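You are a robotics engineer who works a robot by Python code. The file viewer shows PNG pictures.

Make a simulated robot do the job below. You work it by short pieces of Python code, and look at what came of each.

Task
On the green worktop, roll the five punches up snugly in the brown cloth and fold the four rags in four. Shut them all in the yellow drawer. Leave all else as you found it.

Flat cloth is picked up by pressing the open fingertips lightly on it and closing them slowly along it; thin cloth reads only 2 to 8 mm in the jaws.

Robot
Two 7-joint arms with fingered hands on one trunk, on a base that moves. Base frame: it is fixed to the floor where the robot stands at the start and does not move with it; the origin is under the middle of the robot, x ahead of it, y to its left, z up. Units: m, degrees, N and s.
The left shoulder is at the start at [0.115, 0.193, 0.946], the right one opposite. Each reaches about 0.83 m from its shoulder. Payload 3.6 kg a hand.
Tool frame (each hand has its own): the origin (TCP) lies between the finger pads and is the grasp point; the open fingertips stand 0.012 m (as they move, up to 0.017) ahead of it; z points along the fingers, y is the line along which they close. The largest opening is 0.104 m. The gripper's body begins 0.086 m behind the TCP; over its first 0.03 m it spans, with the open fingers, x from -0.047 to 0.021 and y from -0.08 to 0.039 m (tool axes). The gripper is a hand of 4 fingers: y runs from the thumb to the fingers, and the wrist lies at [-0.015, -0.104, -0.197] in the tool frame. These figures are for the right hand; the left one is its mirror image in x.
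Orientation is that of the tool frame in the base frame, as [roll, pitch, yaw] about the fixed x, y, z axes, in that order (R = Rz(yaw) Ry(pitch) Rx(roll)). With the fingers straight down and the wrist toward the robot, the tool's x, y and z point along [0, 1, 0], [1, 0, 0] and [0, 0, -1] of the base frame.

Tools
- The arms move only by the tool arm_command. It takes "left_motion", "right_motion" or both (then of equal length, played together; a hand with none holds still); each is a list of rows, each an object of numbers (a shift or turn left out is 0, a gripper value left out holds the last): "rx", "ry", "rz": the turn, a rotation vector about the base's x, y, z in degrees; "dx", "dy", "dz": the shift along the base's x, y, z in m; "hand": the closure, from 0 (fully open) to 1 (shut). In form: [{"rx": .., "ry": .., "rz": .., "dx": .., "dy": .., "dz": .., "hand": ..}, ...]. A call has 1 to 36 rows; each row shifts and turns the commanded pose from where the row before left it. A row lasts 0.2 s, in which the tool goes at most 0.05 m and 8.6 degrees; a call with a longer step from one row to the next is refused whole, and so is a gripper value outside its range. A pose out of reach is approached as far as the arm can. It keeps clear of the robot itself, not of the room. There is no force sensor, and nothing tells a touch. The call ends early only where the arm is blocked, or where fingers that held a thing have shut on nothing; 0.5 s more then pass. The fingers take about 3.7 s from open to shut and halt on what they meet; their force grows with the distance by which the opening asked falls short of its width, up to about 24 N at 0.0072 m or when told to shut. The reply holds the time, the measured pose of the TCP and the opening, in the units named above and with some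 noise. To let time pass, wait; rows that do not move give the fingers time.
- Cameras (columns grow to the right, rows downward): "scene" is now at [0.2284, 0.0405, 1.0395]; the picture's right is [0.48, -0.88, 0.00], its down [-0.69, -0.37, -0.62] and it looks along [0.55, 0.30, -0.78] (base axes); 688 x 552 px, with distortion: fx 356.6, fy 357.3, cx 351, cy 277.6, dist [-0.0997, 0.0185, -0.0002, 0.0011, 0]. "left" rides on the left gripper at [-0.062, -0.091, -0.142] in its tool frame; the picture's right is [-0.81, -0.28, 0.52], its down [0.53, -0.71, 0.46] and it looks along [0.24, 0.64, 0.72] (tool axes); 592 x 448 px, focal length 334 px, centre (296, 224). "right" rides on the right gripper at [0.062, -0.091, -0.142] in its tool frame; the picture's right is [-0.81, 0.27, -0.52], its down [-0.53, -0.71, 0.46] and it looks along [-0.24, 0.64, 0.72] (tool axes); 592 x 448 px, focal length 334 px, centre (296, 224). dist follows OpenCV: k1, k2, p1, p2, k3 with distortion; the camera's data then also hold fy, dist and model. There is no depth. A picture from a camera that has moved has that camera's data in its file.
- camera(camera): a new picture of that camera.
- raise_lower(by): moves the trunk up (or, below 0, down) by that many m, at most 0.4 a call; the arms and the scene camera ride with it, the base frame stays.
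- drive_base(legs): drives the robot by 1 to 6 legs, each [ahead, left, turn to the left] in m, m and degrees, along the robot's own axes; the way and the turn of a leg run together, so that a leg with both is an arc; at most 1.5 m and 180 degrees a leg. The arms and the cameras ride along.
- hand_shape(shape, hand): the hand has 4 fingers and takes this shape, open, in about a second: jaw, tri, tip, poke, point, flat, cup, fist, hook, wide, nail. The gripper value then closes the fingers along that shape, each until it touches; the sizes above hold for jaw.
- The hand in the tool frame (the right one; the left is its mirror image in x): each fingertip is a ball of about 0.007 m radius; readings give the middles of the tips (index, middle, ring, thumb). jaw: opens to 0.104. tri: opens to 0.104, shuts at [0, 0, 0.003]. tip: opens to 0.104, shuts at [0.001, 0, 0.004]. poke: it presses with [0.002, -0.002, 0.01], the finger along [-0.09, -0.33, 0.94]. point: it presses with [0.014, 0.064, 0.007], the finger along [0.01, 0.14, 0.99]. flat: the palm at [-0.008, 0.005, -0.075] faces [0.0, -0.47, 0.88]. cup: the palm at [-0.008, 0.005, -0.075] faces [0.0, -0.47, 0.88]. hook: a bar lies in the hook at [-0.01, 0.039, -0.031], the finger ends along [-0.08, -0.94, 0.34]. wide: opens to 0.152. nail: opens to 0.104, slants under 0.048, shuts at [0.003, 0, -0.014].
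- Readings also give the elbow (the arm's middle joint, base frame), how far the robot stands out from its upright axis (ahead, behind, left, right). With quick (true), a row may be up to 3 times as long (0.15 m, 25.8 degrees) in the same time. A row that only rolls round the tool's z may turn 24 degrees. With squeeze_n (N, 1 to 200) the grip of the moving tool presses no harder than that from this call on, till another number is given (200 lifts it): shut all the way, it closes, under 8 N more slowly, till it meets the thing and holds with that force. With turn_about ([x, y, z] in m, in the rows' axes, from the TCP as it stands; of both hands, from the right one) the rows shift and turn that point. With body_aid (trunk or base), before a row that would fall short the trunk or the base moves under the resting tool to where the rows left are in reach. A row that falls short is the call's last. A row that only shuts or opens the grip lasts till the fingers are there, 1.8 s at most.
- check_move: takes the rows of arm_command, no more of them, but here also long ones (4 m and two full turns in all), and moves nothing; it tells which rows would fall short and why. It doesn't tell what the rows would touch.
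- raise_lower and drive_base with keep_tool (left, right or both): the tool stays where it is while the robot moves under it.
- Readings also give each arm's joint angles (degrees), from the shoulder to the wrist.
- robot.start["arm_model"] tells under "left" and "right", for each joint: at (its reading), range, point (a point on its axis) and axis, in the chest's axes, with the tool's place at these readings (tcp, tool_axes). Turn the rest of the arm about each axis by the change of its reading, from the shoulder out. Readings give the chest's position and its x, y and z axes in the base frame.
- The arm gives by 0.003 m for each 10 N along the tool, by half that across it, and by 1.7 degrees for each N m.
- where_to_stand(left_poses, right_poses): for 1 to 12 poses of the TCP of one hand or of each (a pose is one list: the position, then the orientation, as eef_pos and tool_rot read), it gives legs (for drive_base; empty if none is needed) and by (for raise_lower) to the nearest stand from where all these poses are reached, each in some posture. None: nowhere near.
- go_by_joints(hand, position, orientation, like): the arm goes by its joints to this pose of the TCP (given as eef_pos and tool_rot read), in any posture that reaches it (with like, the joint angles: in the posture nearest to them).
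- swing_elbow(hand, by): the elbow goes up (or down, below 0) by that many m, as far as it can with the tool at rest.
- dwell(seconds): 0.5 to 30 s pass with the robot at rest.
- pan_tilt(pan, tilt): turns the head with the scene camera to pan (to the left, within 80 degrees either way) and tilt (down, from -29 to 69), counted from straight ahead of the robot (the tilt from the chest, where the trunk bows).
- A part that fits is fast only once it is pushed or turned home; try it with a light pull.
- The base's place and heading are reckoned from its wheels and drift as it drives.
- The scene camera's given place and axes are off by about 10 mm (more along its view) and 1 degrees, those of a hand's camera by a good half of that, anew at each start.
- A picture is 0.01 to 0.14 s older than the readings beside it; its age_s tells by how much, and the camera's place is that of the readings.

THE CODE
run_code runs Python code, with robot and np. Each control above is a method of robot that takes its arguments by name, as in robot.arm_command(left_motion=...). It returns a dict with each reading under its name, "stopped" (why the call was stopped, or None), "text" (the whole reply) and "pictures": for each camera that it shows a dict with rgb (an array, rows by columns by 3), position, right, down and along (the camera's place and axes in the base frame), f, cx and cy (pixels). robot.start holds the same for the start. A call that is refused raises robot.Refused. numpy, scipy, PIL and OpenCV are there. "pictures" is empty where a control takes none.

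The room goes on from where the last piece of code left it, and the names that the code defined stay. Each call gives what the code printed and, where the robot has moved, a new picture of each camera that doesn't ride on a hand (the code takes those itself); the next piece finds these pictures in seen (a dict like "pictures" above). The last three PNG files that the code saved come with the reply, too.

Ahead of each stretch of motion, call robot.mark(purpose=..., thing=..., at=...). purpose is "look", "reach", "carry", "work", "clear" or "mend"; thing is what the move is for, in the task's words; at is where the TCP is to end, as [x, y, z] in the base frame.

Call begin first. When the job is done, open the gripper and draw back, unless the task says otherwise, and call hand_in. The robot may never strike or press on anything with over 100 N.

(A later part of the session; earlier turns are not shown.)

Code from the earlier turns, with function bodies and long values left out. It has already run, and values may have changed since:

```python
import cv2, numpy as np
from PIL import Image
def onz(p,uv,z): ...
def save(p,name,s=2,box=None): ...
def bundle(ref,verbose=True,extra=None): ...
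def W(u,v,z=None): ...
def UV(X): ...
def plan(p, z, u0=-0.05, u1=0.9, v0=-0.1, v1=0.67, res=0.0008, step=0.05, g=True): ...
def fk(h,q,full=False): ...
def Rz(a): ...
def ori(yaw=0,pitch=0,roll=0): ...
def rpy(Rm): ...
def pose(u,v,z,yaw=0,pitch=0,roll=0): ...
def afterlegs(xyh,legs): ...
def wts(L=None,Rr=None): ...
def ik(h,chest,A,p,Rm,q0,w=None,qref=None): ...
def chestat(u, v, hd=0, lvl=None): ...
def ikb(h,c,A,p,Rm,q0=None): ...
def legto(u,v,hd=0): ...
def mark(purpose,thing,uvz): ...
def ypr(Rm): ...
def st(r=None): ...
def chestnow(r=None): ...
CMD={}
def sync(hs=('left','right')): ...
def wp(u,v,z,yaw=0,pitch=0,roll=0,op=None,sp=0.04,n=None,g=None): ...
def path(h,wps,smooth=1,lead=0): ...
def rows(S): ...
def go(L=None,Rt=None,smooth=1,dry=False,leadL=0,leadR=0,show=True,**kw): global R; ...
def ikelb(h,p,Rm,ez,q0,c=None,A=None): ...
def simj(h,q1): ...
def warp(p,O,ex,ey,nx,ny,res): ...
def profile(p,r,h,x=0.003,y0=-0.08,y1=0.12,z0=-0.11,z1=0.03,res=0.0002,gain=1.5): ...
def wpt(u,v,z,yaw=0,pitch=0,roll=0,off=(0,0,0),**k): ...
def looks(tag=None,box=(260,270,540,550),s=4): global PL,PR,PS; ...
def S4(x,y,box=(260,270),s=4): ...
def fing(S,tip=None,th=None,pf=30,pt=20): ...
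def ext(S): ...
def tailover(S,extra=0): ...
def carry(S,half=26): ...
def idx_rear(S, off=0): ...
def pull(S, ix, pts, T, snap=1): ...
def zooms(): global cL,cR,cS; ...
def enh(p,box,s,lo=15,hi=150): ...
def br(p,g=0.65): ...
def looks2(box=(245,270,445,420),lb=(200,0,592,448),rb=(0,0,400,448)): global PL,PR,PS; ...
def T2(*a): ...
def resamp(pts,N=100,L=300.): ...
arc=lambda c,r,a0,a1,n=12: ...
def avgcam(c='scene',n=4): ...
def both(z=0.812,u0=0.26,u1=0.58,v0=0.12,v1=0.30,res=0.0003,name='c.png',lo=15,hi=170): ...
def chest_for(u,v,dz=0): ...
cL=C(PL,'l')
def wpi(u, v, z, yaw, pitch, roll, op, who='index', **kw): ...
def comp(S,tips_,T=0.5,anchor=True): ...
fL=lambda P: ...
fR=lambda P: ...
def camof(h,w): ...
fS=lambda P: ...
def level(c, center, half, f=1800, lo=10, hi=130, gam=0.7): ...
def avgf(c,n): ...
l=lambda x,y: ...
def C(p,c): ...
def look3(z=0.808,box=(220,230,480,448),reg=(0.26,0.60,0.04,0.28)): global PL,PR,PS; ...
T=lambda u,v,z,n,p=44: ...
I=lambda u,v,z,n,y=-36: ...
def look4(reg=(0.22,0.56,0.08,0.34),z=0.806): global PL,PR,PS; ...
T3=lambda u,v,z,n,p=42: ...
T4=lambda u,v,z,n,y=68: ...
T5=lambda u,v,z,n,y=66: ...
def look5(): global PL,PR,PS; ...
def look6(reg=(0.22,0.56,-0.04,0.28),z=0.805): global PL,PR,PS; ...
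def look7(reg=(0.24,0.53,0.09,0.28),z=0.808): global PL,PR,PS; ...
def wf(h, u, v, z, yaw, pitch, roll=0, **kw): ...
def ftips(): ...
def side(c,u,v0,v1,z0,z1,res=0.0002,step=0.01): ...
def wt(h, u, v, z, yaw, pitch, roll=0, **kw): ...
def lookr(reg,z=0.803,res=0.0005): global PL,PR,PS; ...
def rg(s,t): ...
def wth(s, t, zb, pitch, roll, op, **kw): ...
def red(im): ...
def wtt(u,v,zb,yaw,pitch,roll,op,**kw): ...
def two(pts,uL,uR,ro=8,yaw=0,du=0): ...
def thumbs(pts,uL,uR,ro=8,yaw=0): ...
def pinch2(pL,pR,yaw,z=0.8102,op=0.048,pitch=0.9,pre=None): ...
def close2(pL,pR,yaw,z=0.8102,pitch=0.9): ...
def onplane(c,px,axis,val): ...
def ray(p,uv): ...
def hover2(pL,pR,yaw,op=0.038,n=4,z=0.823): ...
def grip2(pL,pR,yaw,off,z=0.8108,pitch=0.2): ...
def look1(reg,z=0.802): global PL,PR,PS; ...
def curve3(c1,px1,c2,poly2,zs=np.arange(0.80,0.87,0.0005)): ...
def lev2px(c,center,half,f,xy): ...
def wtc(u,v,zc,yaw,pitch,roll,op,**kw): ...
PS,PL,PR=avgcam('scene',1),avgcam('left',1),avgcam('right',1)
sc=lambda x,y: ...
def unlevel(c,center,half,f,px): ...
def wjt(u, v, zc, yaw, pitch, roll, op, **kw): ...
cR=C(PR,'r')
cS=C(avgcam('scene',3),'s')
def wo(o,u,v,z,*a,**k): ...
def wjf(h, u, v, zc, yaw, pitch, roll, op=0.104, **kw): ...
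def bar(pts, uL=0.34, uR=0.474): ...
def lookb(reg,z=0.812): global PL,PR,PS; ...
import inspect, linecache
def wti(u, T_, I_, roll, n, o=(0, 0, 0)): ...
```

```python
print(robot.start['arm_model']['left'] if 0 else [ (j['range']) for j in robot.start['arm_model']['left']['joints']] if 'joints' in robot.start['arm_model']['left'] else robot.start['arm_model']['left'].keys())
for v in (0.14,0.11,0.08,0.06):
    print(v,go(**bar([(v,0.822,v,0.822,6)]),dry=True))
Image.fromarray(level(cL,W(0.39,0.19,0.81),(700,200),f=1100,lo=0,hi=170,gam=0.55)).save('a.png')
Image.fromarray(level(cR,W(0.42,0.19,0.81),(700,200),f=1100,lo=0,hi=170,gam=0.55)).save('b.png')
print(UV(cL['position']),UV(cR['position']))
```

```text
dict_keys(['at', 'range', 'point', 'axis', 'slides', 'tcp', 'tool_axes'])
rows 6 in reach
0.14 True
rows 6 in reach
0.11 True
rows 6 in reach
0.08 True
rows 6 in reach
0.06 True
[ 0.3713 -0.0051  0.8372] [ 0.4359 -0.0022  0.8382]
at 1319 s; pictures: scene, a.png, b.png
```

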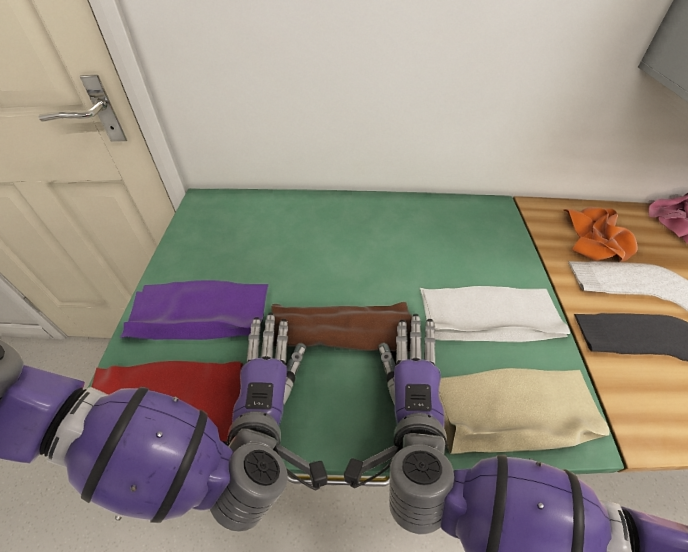

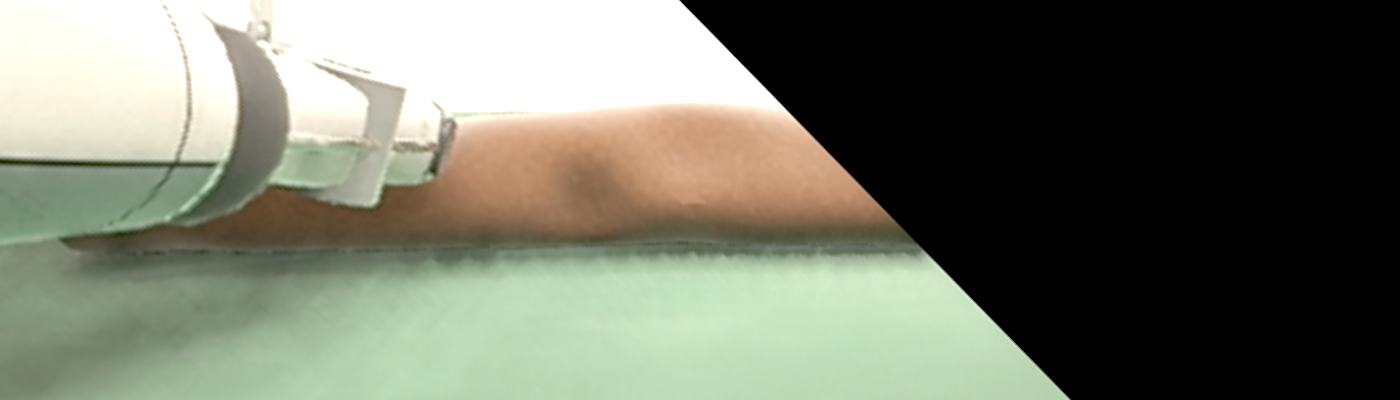

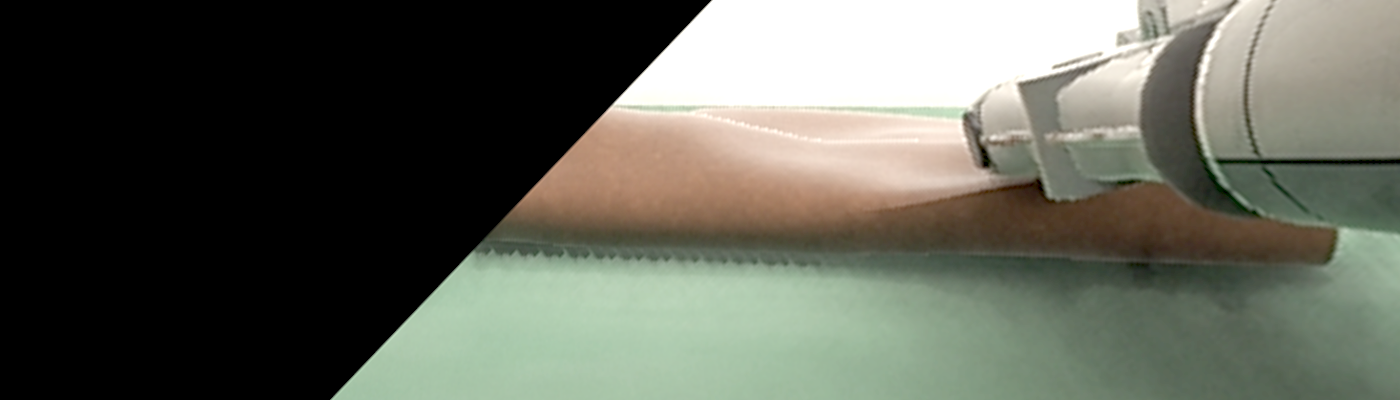

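```python
mark('work','punches in the brown cloth: roll',UV(wt('right',0.474,0.08,0.822,0,26,11)['p']))
go(**bar([(0.172,0.843,0.176,0.843,2),(0.24,0.848,0.24,0.848,3),(0.297,0.836,0.297,0.836,3)]),show=False)
go(**bar([(0.299,0.8170,0.299,0.8174,3),(0.299,0.8170,0.299,0.8174,1)]))
ftips()
go(**bar([(0.253,0.8186,0.253,0.8190,5),(0.205,0.8206,0.205,0.8210,5)]))
ftips()
lookb((0.25,0.55,0.06,0.32))
save(br(PS),'c.png',4,(240,240,450,420))
```

```text
left uvz [0.2921 0.2647 0.7592] ypr [ 0.3 25.8 -9.8] open 0.096 flat q [  80.   26. -116.   85.  -12.  -70.  114.] elb [0.11 0.01 1.08]
right uvz [0.5211 0.2653 0.7603] ypr [-0.1 26.2 10.6] open 0.096 flat q [ 50.  26. -70.  84. -31. -62.  84.] elb [ 0.72 -0.08  0.99]
t 1322.9 base [ 0.4173 -0.2785] 0.3 chest [ 0.4149 -0.2515  1.2491]
 err left [ 0.3 -0.3  2.3] tips z [0.814  0.817  0.8207 0.8129]
 err right [-1.8  0.7  2.2] tips z [0.8162 0.819  0.8228 0.8128]
left [[0.3067, 0.3414, 0.821], [0.2846, 0.3517, 0.824], [0.2627, 0.3394, 0.8277], [0.339, 0.2987, 0.8199]]
right [[0.505, 0.341, 0.8232], [0.5274, 0.3516, 0.826], [0.5497, 0.34, 0.8298], [0.4728, 0.2995, 0.8198]]
left uvz [0.2919 0.1719 0.7626] ypr [ 0.3 26.  -9.7] open 0.096 flat q [  75.   31. -119.  102.  -19.  -85.  115.] elb [ 0.08 -0.01  1.07]
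right uvz [0.5215 0.1717 0.7633] ypr [-0.  26.3 10.7] open 0.096 flat q [ 40.  32. -72. 101. -38. -73.  85.] elb [ 0.75 -0.13  0.98]
t 1325.8 base [ 0.4173 -0.2785] 0.3 chest [ 0.4148 -0.2512  1.2492]
 err left [0.1 0.9 2.1] tips z [0.8177 0.8207 0.8243 0.817 ]
 err right [-1.4  1.   1.6] tips z [0.8193 0.8222 0.8259 0.8164]
left [[0.3065, 0.2483, 0.8247], [0.2844, 0.2586, 0.8277], [0.2625, 0.2463, 0.8313], [0.3389, 0.2057, 0.824]]
right [[0.5053, 0.2472, 0.8263], [0.5277, 0.2578, 0.8292], [0.55, 0.2462, 0.8329], [0.4728, 0.205, 0.8234]]
at 1326 s; pictures: scene, a.png, b.png, c.png
```

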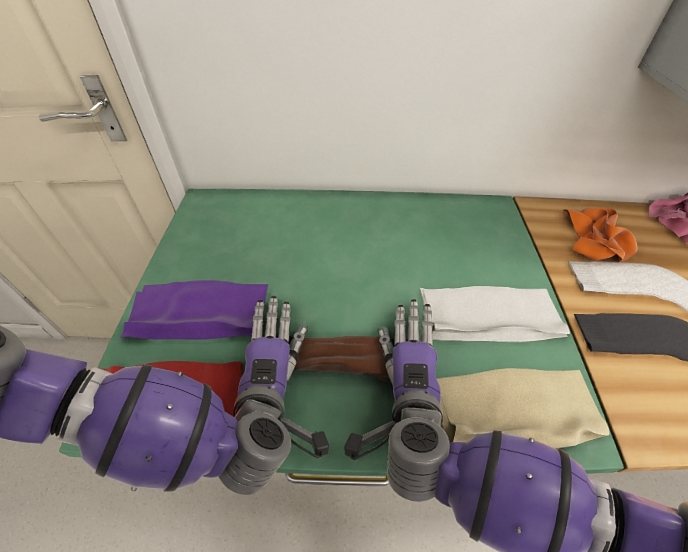

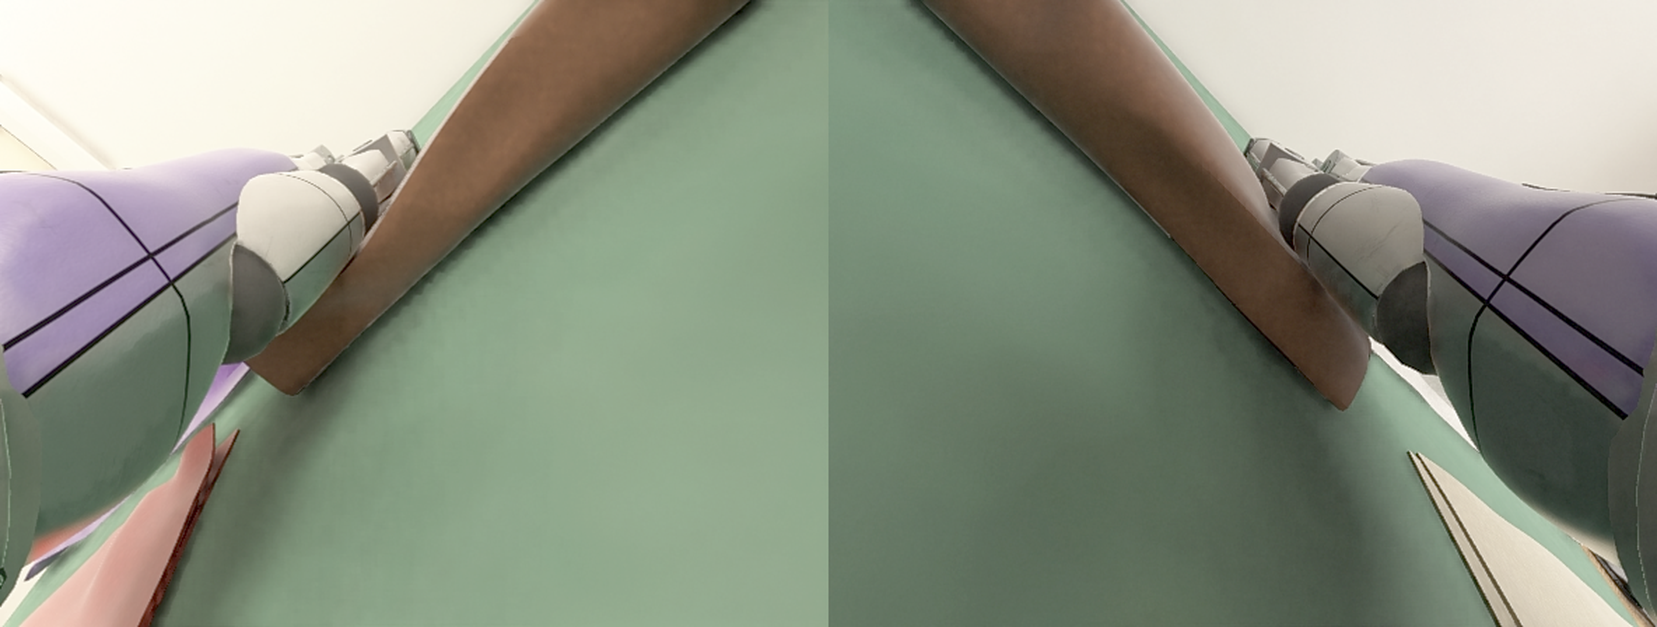

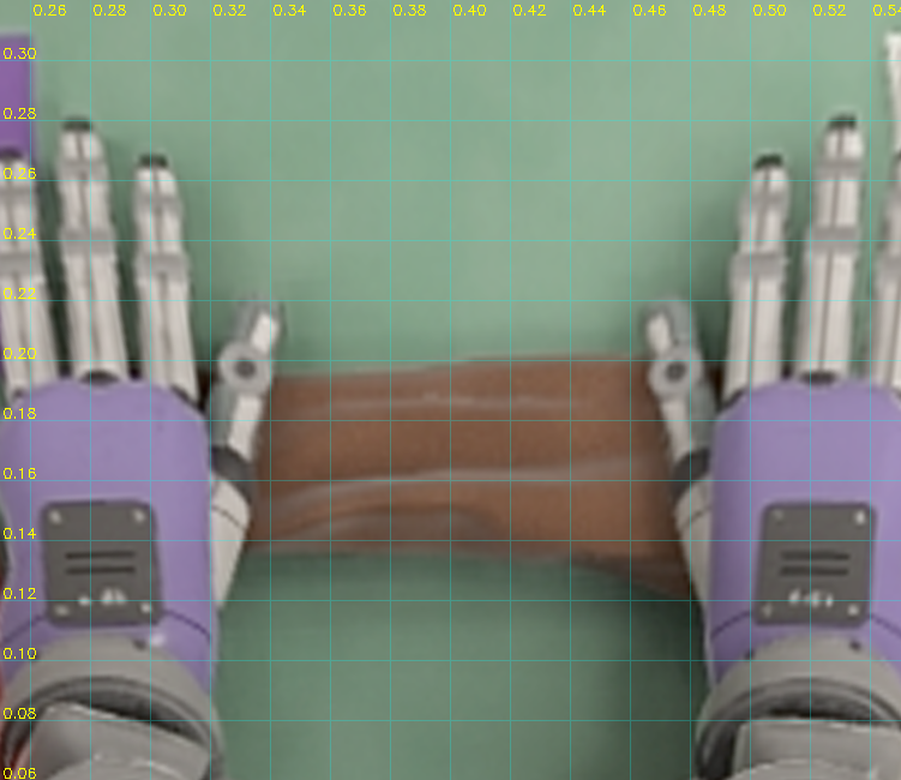

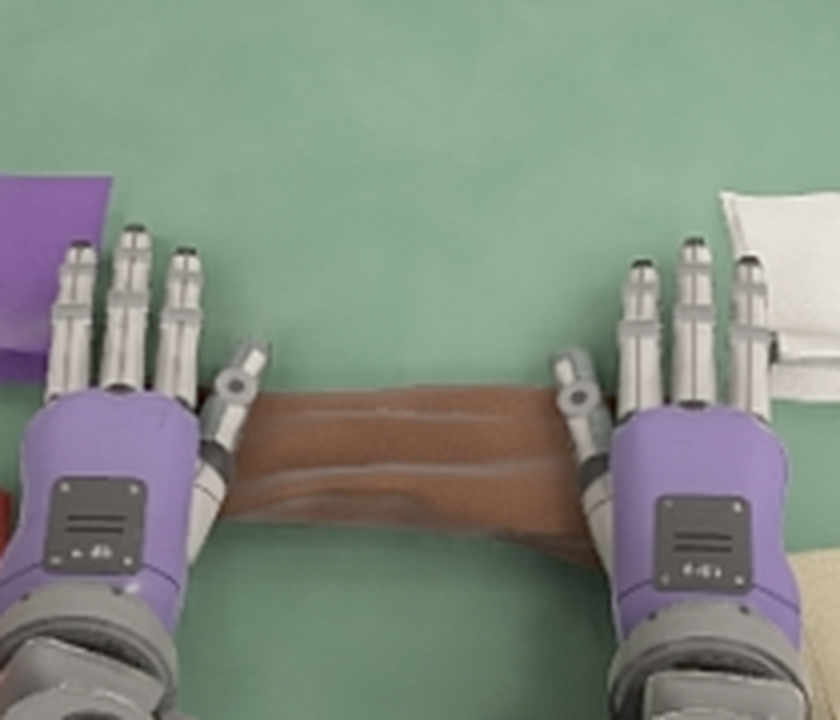

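```python
go(**bar([(0.163,0.8222,0.165,0.8224,5),(0.105,0.8224,0.105,0.8226,6)]))
ftips()
lookb((0.25,0.55,0.02,0.26))
save(br(PS),'c.png',4,(240,280,450,460))
```

```text
left uvz [0.2919 0.0698 0.7619] ypr [  0.   25.9 -10.1] open 0.096 flat q [  65.   34. -120.  113.  -30.  -99.  113.] elb [ 0.07 -0.06  1.04]
right uvz [0.522  0.071  0.7637] ypr [ 0.  26.3 10.8] open 0.096 flat q [ 31.  36. -79. 112. -48. -82.  88.] elb [ 0.77 -0.18  0.98]
t 1329.2 base [ 0.4173 -0.2785] 0.3 chest [ 0.4147 -0.2511  1.2488]
 err left [ 0.1 -1.2 -0.4] tips z [0.8169 0.82   0.8238 0.8125]
 err right [-0.9  0.3  0.4] tips z [0.8196 0.8226 0.8264 0.8167]
left [[0.307, 0.1463, 0.8239], [0.2849, 0.1565, 0.827], [0.263, 0.1443, 0.8308], [0.3417, 0.1027, 0.8195]]
right [[0.5057, 0.1465, 0.8266], [0.528, 0.1571, 0.8296], [0.5503, 0.1455, 0.8334], [0.4732, 0.1043, 0.8237]]
at 1330 s; pictures: scene, a.png, b.png, c.png
```

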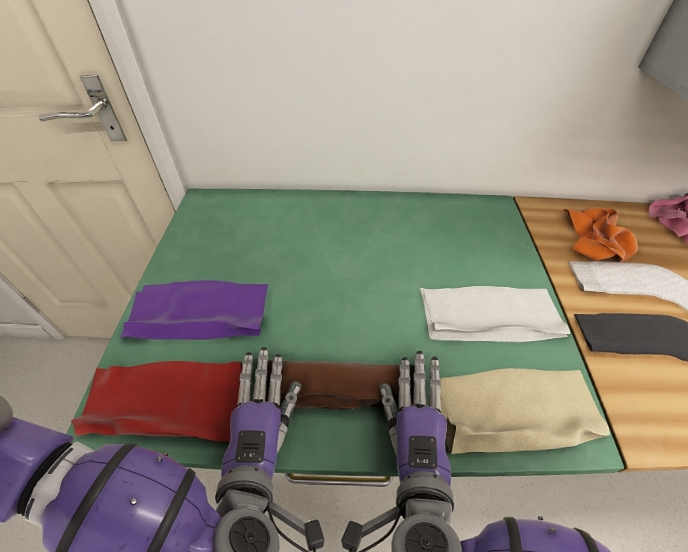

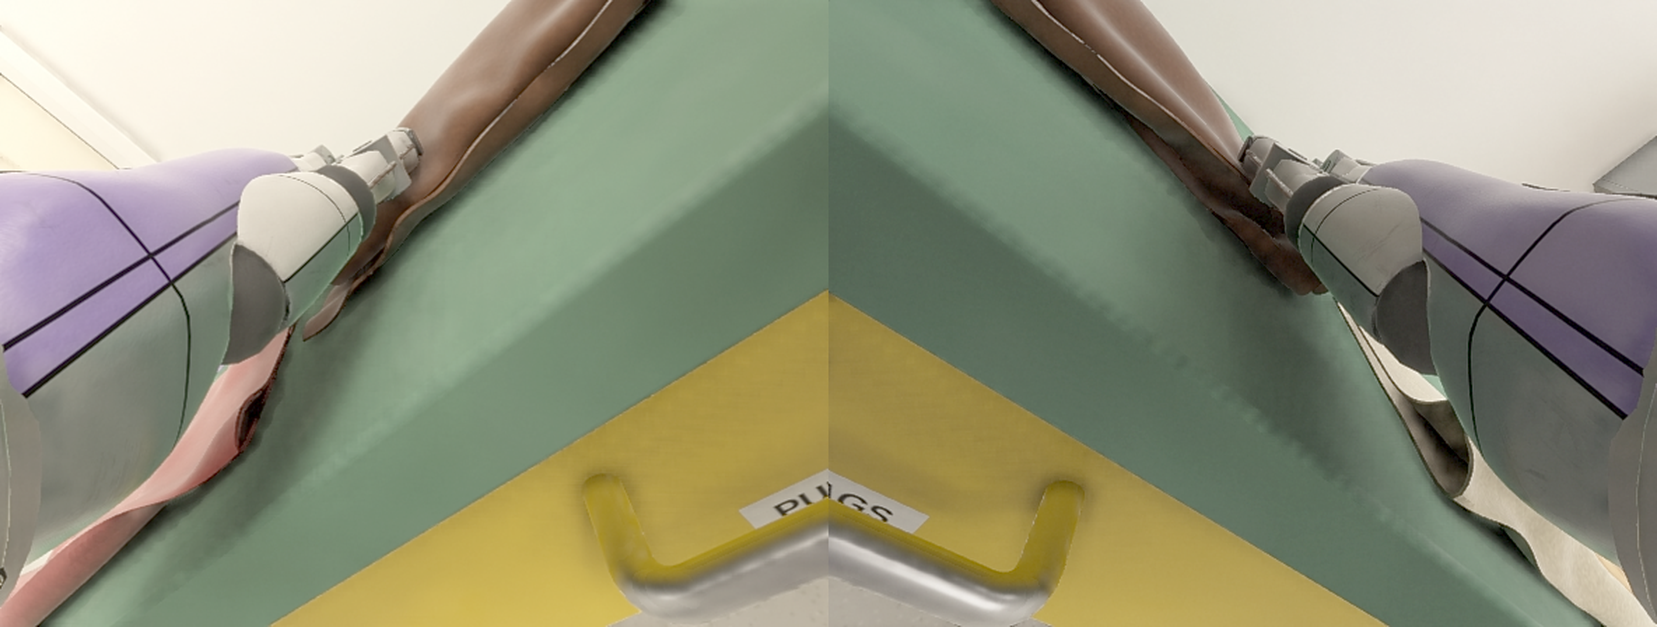

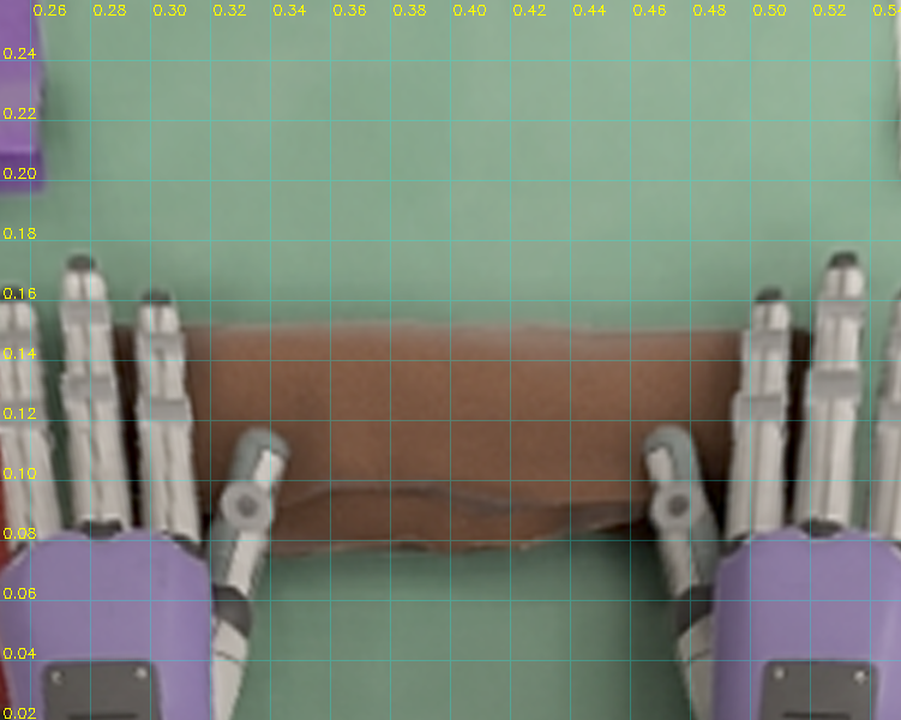

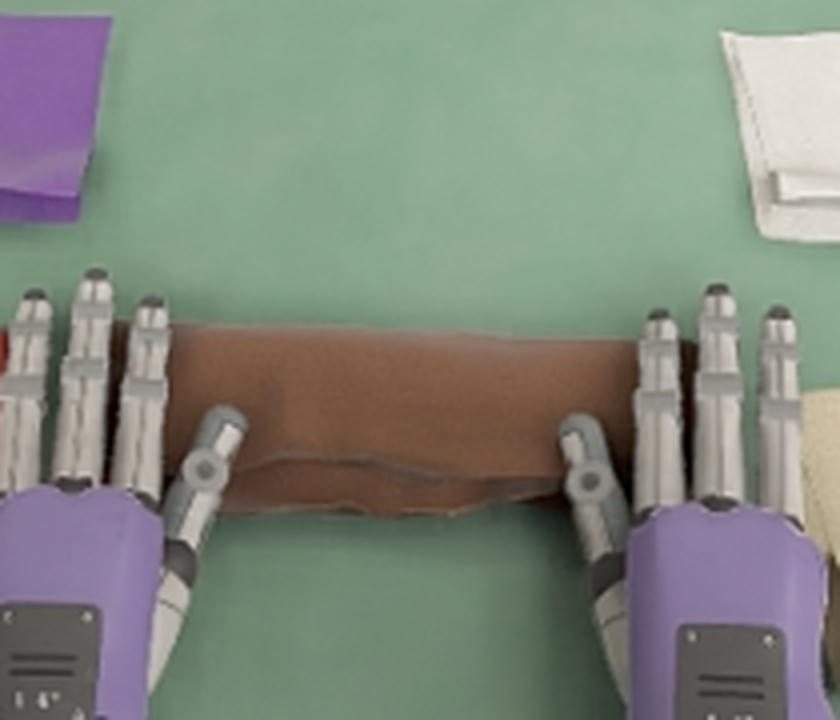

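```python
mark('work','punches in the brown cloth: roll onto the outer end',UV(wt('right',0.474,0.085,0.822,0,26,11)['p']))
go(**bar([(0.106,0.842,0.106,0.842,2),(0.150,0.846,0.150,0.846,2),(0.178,0.836,0.178,0.836,2)]),show=False)
go(**bar([(0.180,0.8200,0.180,0.8203,3)]),show=False)
go(**bar([(0.140,0.8215,0.140,0.8218,4),(0.088,0.8226,0.088,0.8228,6)]))
ftips()
lookb((0.25,0.55,-0.02,0.20))
save(br(PS),'c.png',4,(240,320,450,500))
```

```text
left uvz [0.2923 0.0534 0.7635] ypr [ 0.3 26.1 -9.7] open 0.096 flat q [  60.   36. -118.  114.  -34.  -99.  110.] elb [ 0.06 -0.07  1.03]
right uvz [0.5214 0.0536 0.7649] ypr [-0.1 26.4 10.7] open 0.096 flat q [ 28.  36. -78. 114. -51. -83.  88.] elb [ 0.77 -0.19  0.98]
t 1335.2 base [ 0.4173 -0.2785] 0.3 chest [ 0.4148 -0.2512  1.249 ]
 err left [ 0.5 -0.6  1. ] tips z [0.8188 0.8217 0.8254 0.8164]
 err right [-1.5 -0.   1.4] tips z [0.821  0.8239 0.8277 0.8173]
left [[0.3068, 0.1297, 0.8258], [0.2848, 0.14, 0.8287], [0.2629, 0.1277, 0.8324], [0.339, 0.0867, 0.8234]]
right [[0.5053, 0.1291, 0.828], [0.5276, 0.1396, 0.8309], [0.5499, 0.128, 0.8347], [0.472, 0.0865, 0.8243]]
at 1335 s; pictures: scene, a.png, b.png, c.png
```

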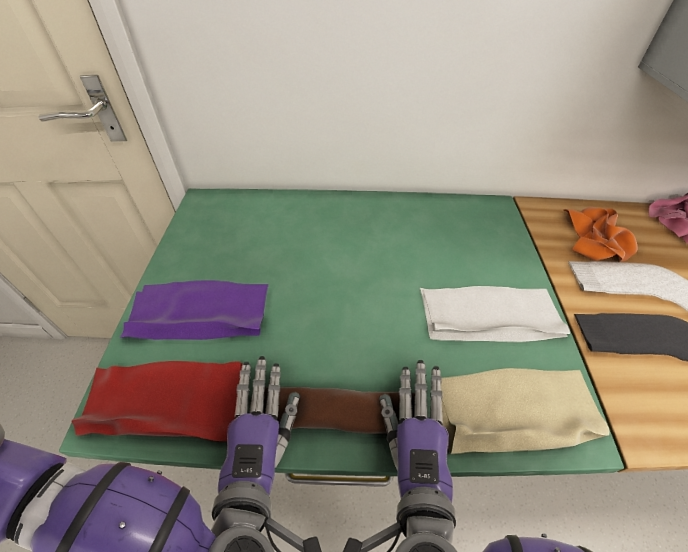

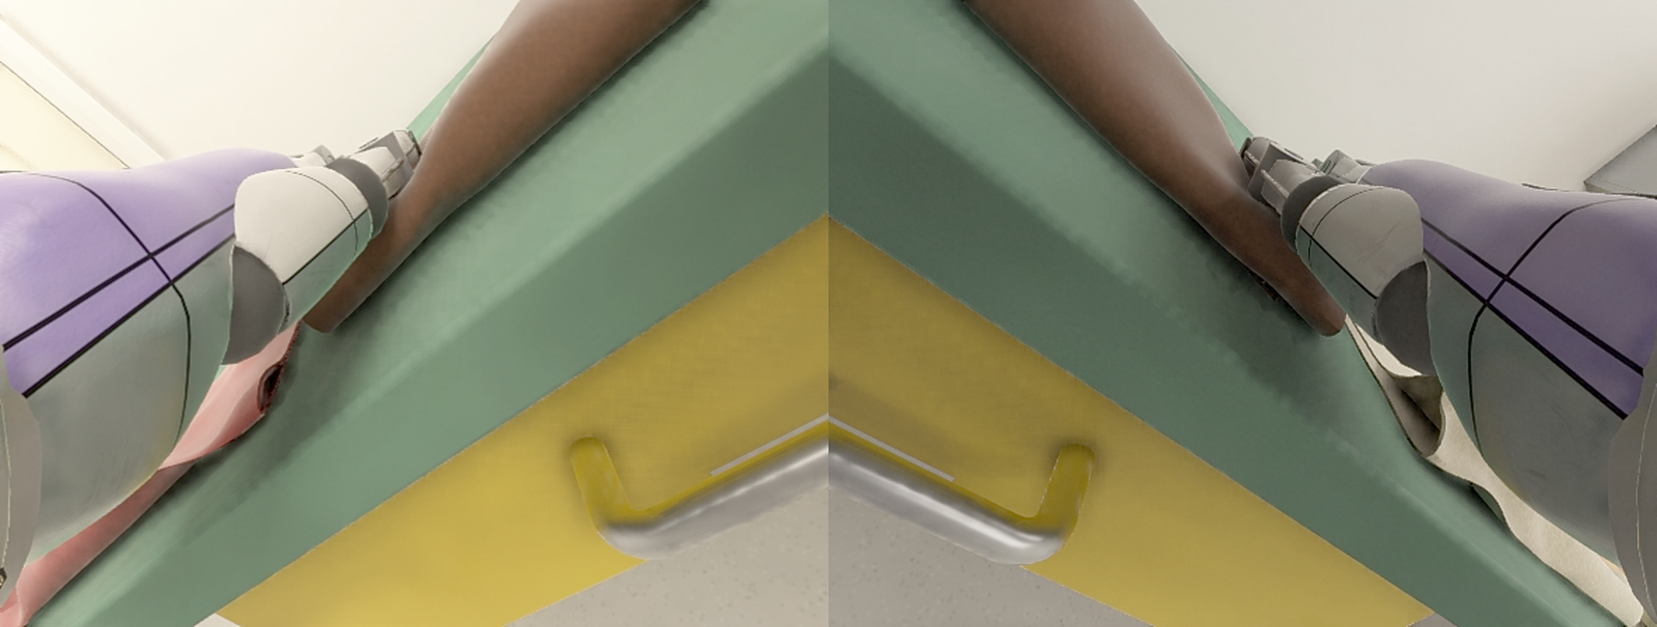

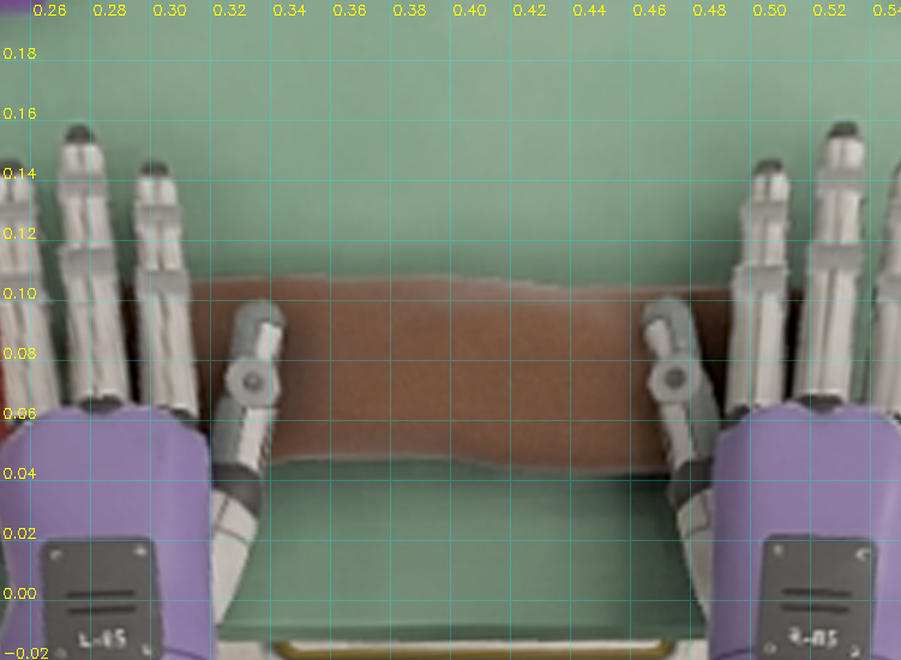

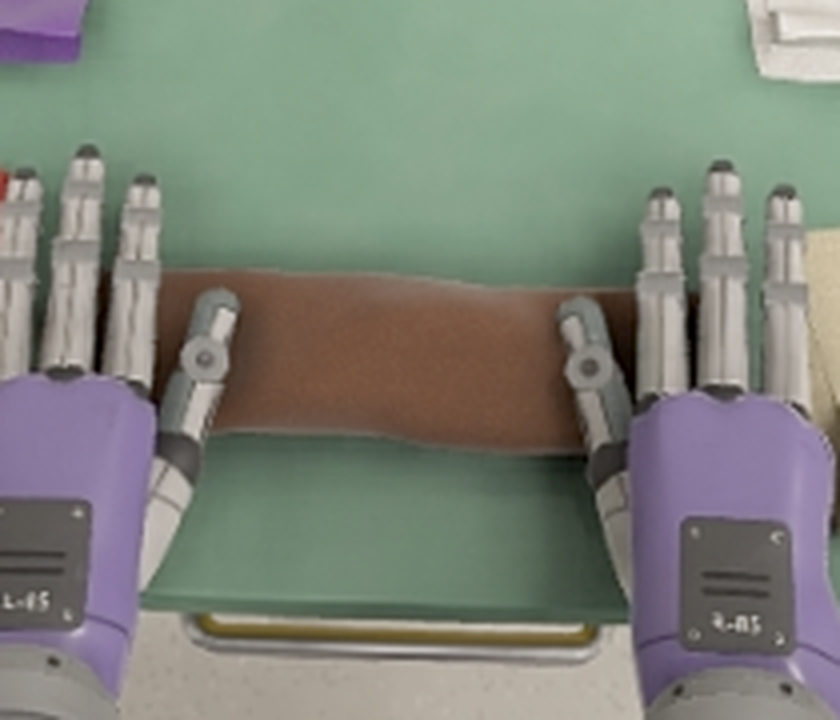

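```python
from scipy.spatial.transform import Rotation as Rot
def pose(w): return [*map(float,w['p']),*map(float,Rot.from_matrix(w['R']).as_euler('xyz',degrees=True))]
for name,Ls,Rs in [('front',[wp(0.133,0.088,0.81,-88,0,8),wp(0.133,0.088,0.96,-88,0,8),wp(0.065,0.17,0.95,0,0,8),wp(0.065,0.03,0.82,0,34,8)],[wp(0.678,0.085,0.81,88,0,-8),wp(0.678,0.085,0.96,88,0,-8),wp(0.745,0.17,0.95,0,0,-8),wp(0.745,0.03,0.82,0,34,-8)]),
                   ('rear',[wp(0.135,0.255,0.81,-88,0,8),wp(0.135,0.255,0.96,-88,0,8),wp(0.2,0.17,0.95,0,0,8),wp(0.2,0.03,0.82,0,34,8)],[wp(0.678,0.26,0.81,88,0,-8),wp(0.678,0.26,0.96,88,0,-8),wp(0.612,0.17,0.95,0,0,-8),wp(0.612,0.03,0.82,0,34,-8)])]:
    r=robot.where_to_stand(left_poses=[pose(w) for w in Ls],right_poses=[pose(w) for w in Rs]);print(name,r['text'][:300])
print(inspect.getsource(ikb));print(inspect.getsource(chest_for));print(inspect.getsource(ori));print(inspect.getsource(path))
print(robot.start['arm_model']['left']['range'],robot.start['arm_model']['right']['range'])
ks=sorted([k for k in linecache.cache if k.startswith('code')],key=lambda s:int(s[4:]))
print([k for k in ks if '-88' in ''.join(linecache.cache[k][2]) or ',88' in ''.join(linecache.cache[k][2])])
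```

```text
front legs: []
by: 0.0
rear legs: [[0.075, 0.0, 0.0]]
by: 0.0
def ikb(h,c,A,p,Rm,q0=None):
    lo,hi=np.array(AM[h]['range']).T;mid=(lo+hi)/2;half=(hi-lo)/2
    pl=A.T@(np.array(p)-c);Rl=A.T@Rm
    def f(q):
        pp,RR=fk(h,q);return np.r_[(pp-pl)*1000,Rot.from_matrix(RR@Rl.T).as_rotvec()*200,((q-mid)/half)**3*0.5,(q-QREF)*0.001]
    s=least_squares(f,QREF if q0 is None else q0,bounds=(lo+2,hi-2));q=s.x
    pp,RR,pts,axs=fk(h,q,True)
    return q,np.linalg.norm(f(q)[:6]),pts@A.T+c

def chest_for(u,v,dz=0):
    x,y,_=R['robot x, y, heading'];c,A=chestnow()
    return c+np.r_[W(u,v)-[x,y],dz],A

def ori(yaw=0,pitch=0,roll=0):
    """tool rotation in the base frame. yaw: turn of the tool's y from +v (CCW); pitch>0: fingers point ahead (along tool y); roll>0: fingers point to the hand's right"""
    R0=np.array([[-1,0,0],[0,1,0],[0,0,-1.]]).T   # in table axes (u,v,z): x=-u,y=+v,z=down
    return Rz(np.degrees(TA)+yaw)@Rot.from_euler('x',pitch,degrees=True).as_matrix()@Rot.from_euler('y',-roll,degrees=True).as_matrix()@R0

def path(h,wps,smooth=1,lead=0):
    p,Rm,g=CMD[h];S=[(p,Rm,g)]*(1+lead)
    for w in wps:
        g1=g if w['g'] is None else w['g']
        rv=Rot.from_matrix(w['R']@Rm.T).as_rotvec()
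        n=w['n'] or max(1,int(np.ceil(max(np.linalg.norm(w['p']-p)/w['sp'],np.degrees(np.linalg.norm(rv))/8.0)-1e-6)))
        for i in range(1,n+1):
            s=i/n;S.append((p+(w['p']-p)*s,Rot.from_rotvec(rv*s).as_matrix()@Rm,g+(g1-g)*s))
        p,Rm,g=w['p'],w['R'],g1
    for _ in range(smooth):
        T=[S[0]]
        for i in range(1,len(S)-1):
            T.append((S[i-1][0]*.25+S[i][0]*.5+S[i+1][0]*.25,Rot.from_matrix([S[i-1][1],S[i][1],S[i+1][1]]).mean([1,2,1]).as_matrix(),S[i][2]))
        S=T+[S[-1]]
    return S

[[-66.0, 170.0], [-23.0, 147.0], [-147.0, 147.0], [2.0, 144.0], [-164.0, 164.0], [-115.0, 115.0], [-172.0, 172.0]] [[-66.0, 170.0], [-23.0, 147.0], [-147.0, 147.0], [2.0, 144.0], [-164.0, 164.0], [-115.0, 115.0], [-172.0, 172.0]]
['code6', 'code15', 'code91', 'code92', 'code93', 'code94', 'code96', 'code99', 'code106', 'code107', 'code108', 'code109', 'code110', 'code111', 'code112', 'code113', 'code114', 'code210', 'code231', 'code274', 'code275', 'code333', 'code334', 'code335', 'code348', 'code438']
at 1335 s; pictures: scene
```

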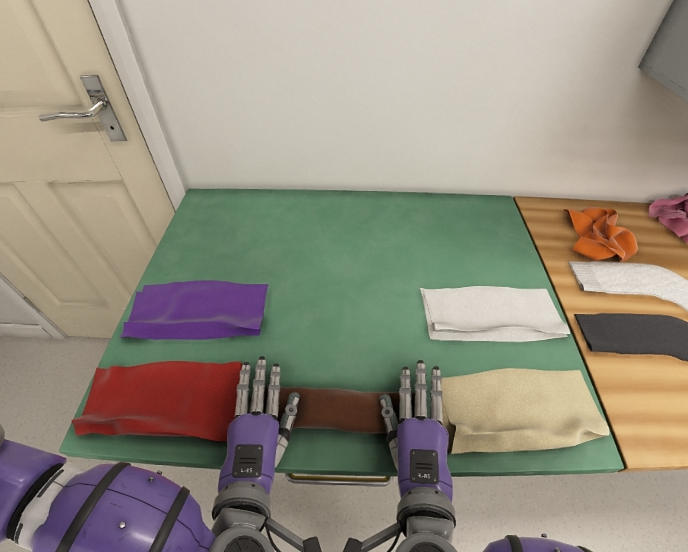

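```python
mark('clear','rolled punches',(0.53,0.13,0.85))
go(L=[wt('left',0.340,0.089,0.845,0,26,-10,n=2),wp(0.285,0.09,0.83,-6,20,-6,n=2),wp(0.275,0.125,0.855,-14,13,-2,n=2)],
   Rt=[wt('right',0.474,0.089,0.845,0,26,11,n=2),wp(0.53,0.09,0.83,6,20,6,n=2),wp(0.54,0.125,0.855,14,13,2,n=2)],show=False)
R=robot.hand_shape(shape='tip',hand='right');sync(['right']);CMD['right'][2]=0
R=robot.hand_shape(shape='tip',hand='left');sync(['left']);CMD['left'][2]=0
st()
PS,PL,PR=avgcam('scene',4),avgcam('left',2),avgcam('right',2);zooms()
save(np.hstack([br(PL)['rgb'],br(PR)['rgb']]),'a.png',1.4)
save(plan(br(cS),0.806,-0.04,0.86,-0.03,0.36,res=0.0005,step=0.02),'b.png',1)
```

```text
left uvz [0.2748 0.1244 0.8546] ypr [-13.9  13.1  -2. ] open 0.0986 tip q [  87.   56. -115.  130.   -7.  -63.   95.] elb [-0.02 -0.06  1.15]
right uvz [0.5392 0.1249 0.8553] ypr [14.  13.2  2. ] open 0.1035 tip q [ 47.  55. -69. 130.  -4. -64.  69.] elb [ 0.85 -0.13  1.07]
t 1339.0 base [ 0.4173 -0.2785] 0.3 chest [ 0.4148 -0.251   1.249 ]
at 1339 s; pictures: scene, a.png, b.png
```

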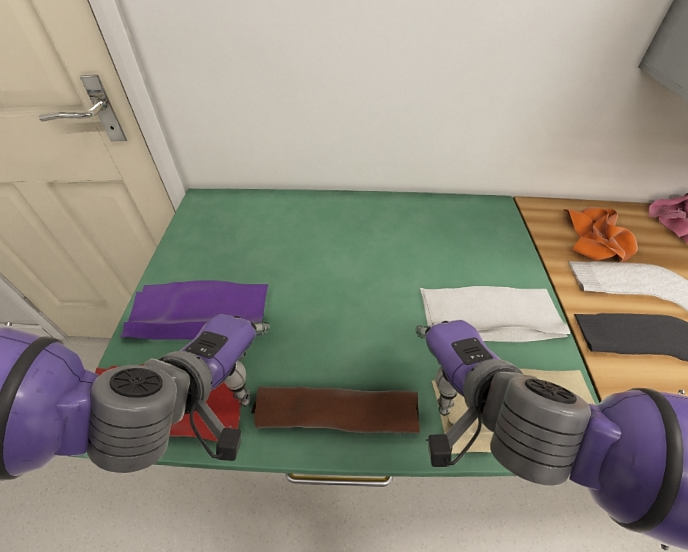

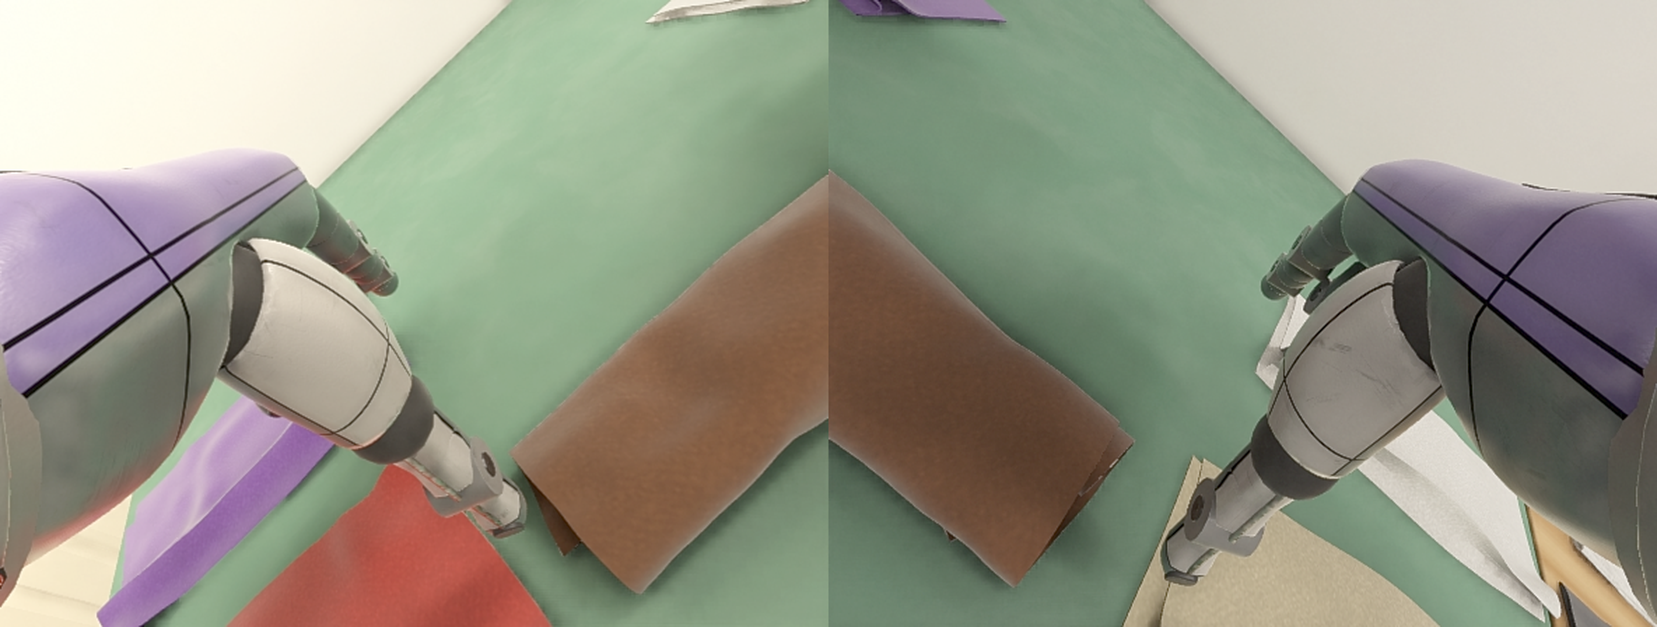

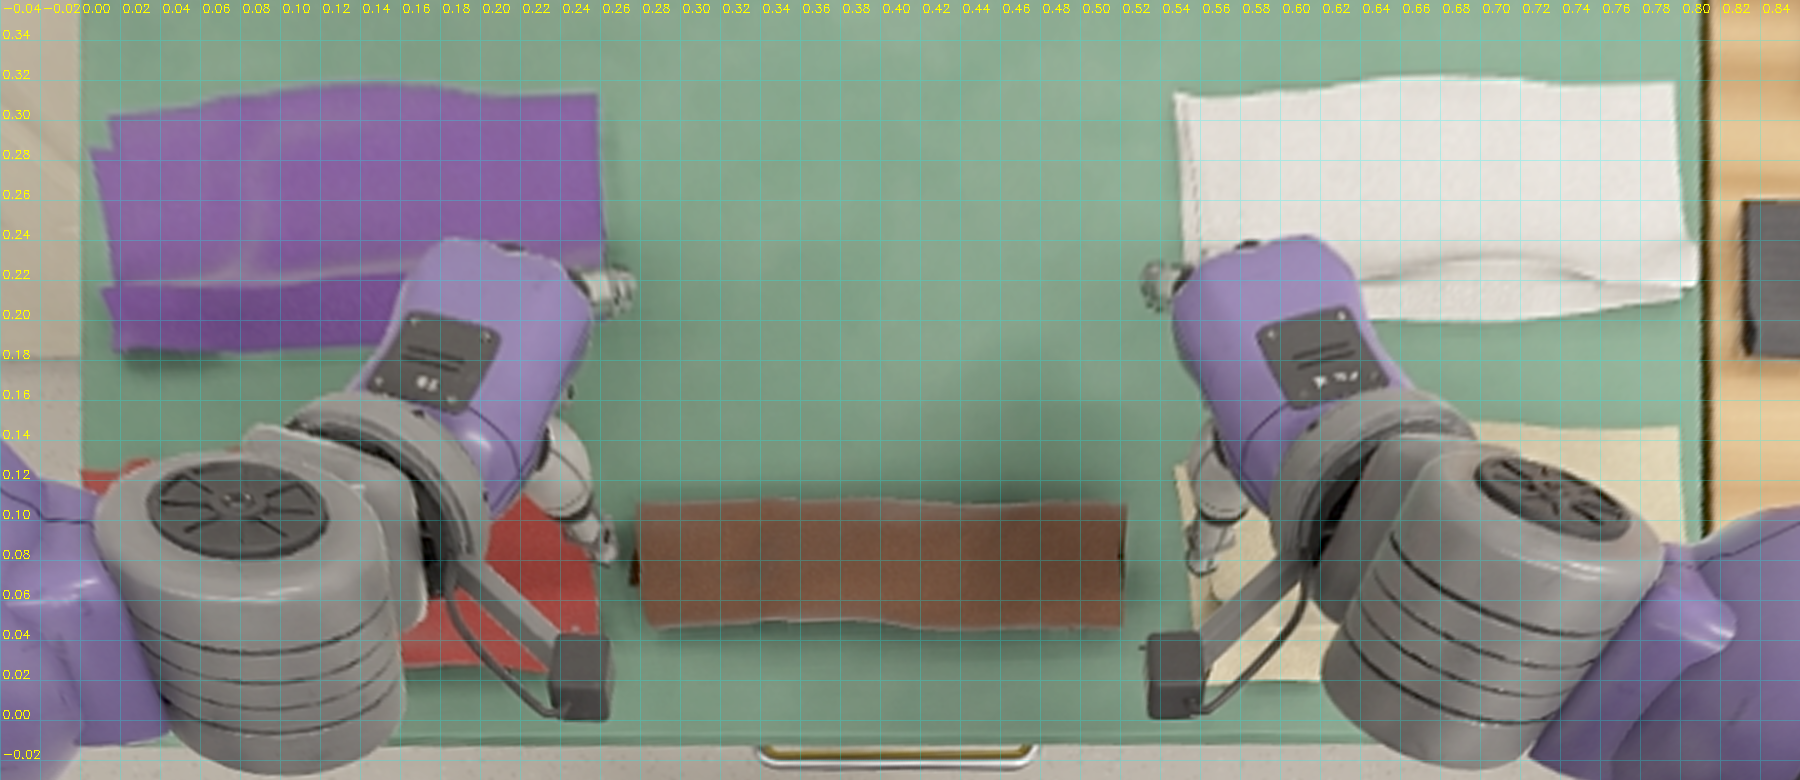

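```python
for n,pts in [('red',[(95,367),(242,362),(237,440),(75,434),(165,361),(160,434)]),('cream',[(432,380),(581,371),(609,434),(451,452),(505,369),(525,449)])]:
    print(n,[np.round(UV(onz(cS,np.array(p,float),0.805))[:2],3).tolist() for p in pts])
c,A=chestnow()
for h,w in [('left',wp(0.131,0.085,0.81,-88,0,0)),('right',wp(0.68,0.085,0.81,90,0,0)),('left',wp(0.135,0.255,0.81,-88,0,-15)),('right',wp(0.678,0.26,0.81,90,0,15)),('left',wp(0.135,0.255,0.81,-88,0,-20)),('right',wp(0.678,0.26,0.81,90,0,20)),('left',wp(0.135,0.255,0.81,-88,0,-25))]:
    q,e,pts=ikb(h,c,A,w['p'],w['R'],np.array(R[h+'_joint angles']));print(h,np.round(q),round(e,1))
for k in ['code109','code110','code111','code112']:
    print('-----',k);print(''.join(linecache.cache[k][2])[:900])
```

```text
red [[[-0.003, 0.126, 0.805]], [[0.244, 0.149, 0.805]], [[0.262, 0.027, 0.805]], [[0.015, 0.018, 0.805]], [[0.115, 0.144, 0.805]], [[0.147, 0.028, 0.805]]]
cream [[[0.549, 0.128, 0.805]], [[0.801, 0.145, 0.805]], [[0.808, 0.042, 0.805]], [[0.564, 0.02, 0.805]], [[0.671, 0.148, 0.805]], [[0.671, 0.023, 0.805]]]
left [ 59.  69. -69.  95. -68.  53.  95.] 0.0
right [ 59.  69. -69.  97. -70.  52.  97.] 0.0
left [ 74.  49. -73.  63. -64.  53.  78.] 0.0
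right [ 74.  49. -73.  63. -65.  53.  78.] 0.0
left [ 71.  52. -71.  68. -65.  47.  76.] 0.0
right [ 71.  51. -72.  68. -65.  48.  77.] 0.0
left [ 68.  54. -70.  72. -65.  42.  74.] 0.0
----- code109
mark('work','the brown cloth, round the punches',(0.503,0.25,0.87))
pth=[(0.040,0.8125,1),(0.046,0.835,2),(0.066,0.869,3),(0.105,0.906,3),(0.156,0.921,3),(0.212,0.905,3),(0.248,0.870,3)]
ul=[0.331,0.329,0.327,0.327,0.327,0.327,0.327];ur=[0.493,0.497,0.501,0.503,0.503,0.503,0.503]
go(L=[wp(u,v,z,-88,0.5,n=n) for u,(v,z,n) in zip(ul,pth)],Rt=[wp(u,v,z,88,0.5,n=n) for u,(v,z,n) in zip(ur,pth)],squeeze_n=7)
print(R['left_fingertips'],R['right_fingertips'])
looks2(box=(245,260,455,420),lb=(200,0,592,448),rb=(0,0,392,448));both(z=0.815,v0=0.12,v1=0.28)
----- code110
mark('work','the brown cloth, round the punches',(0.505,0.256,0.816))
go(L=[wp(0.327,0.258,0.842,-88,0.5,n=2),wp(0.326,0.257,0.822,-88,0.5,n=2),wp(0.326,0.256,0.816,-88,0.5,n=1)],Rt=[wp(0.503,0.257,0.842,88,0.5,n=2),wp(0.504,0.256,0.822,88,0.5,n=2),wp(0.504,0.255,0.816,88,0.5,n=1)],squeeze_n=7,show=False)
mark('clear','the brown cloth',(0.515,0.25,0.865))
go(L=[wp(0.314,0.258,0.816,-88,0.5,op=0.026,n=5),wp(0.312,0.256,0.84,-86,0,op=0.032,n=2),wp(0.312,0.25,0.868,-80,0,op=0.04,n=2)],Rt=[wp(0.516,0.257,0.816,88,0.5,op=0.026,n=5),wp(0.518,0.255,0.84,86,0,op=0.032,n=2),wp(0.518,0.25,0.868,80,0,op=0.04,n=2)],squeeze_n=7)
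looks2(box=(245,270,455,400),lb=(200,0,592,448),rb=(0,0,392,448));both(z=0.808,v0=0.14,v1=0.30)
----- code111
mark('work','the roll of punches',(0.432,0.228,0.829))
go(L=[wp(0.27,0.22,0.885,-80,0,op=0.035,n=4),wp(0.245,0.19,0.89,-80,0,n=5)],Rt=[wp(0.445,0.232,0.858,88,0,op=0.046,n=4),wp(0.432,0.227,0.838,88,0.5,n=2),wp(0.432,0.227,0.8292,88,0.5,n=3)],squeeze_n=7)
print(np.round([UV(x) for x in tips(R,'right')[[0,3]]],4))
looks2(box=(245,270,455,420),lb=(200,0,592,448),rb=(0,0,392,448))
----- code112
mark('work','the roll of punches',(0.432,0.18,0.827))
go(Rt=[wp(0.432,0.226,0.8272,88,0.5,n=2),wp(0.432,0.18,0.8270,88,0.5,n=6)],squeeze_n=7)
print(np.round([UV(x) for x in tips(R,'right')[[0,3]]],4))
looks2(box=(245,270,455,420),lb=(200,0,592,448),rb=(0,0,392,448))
at 1339 s; pictures: none, as the robot has not moved
```

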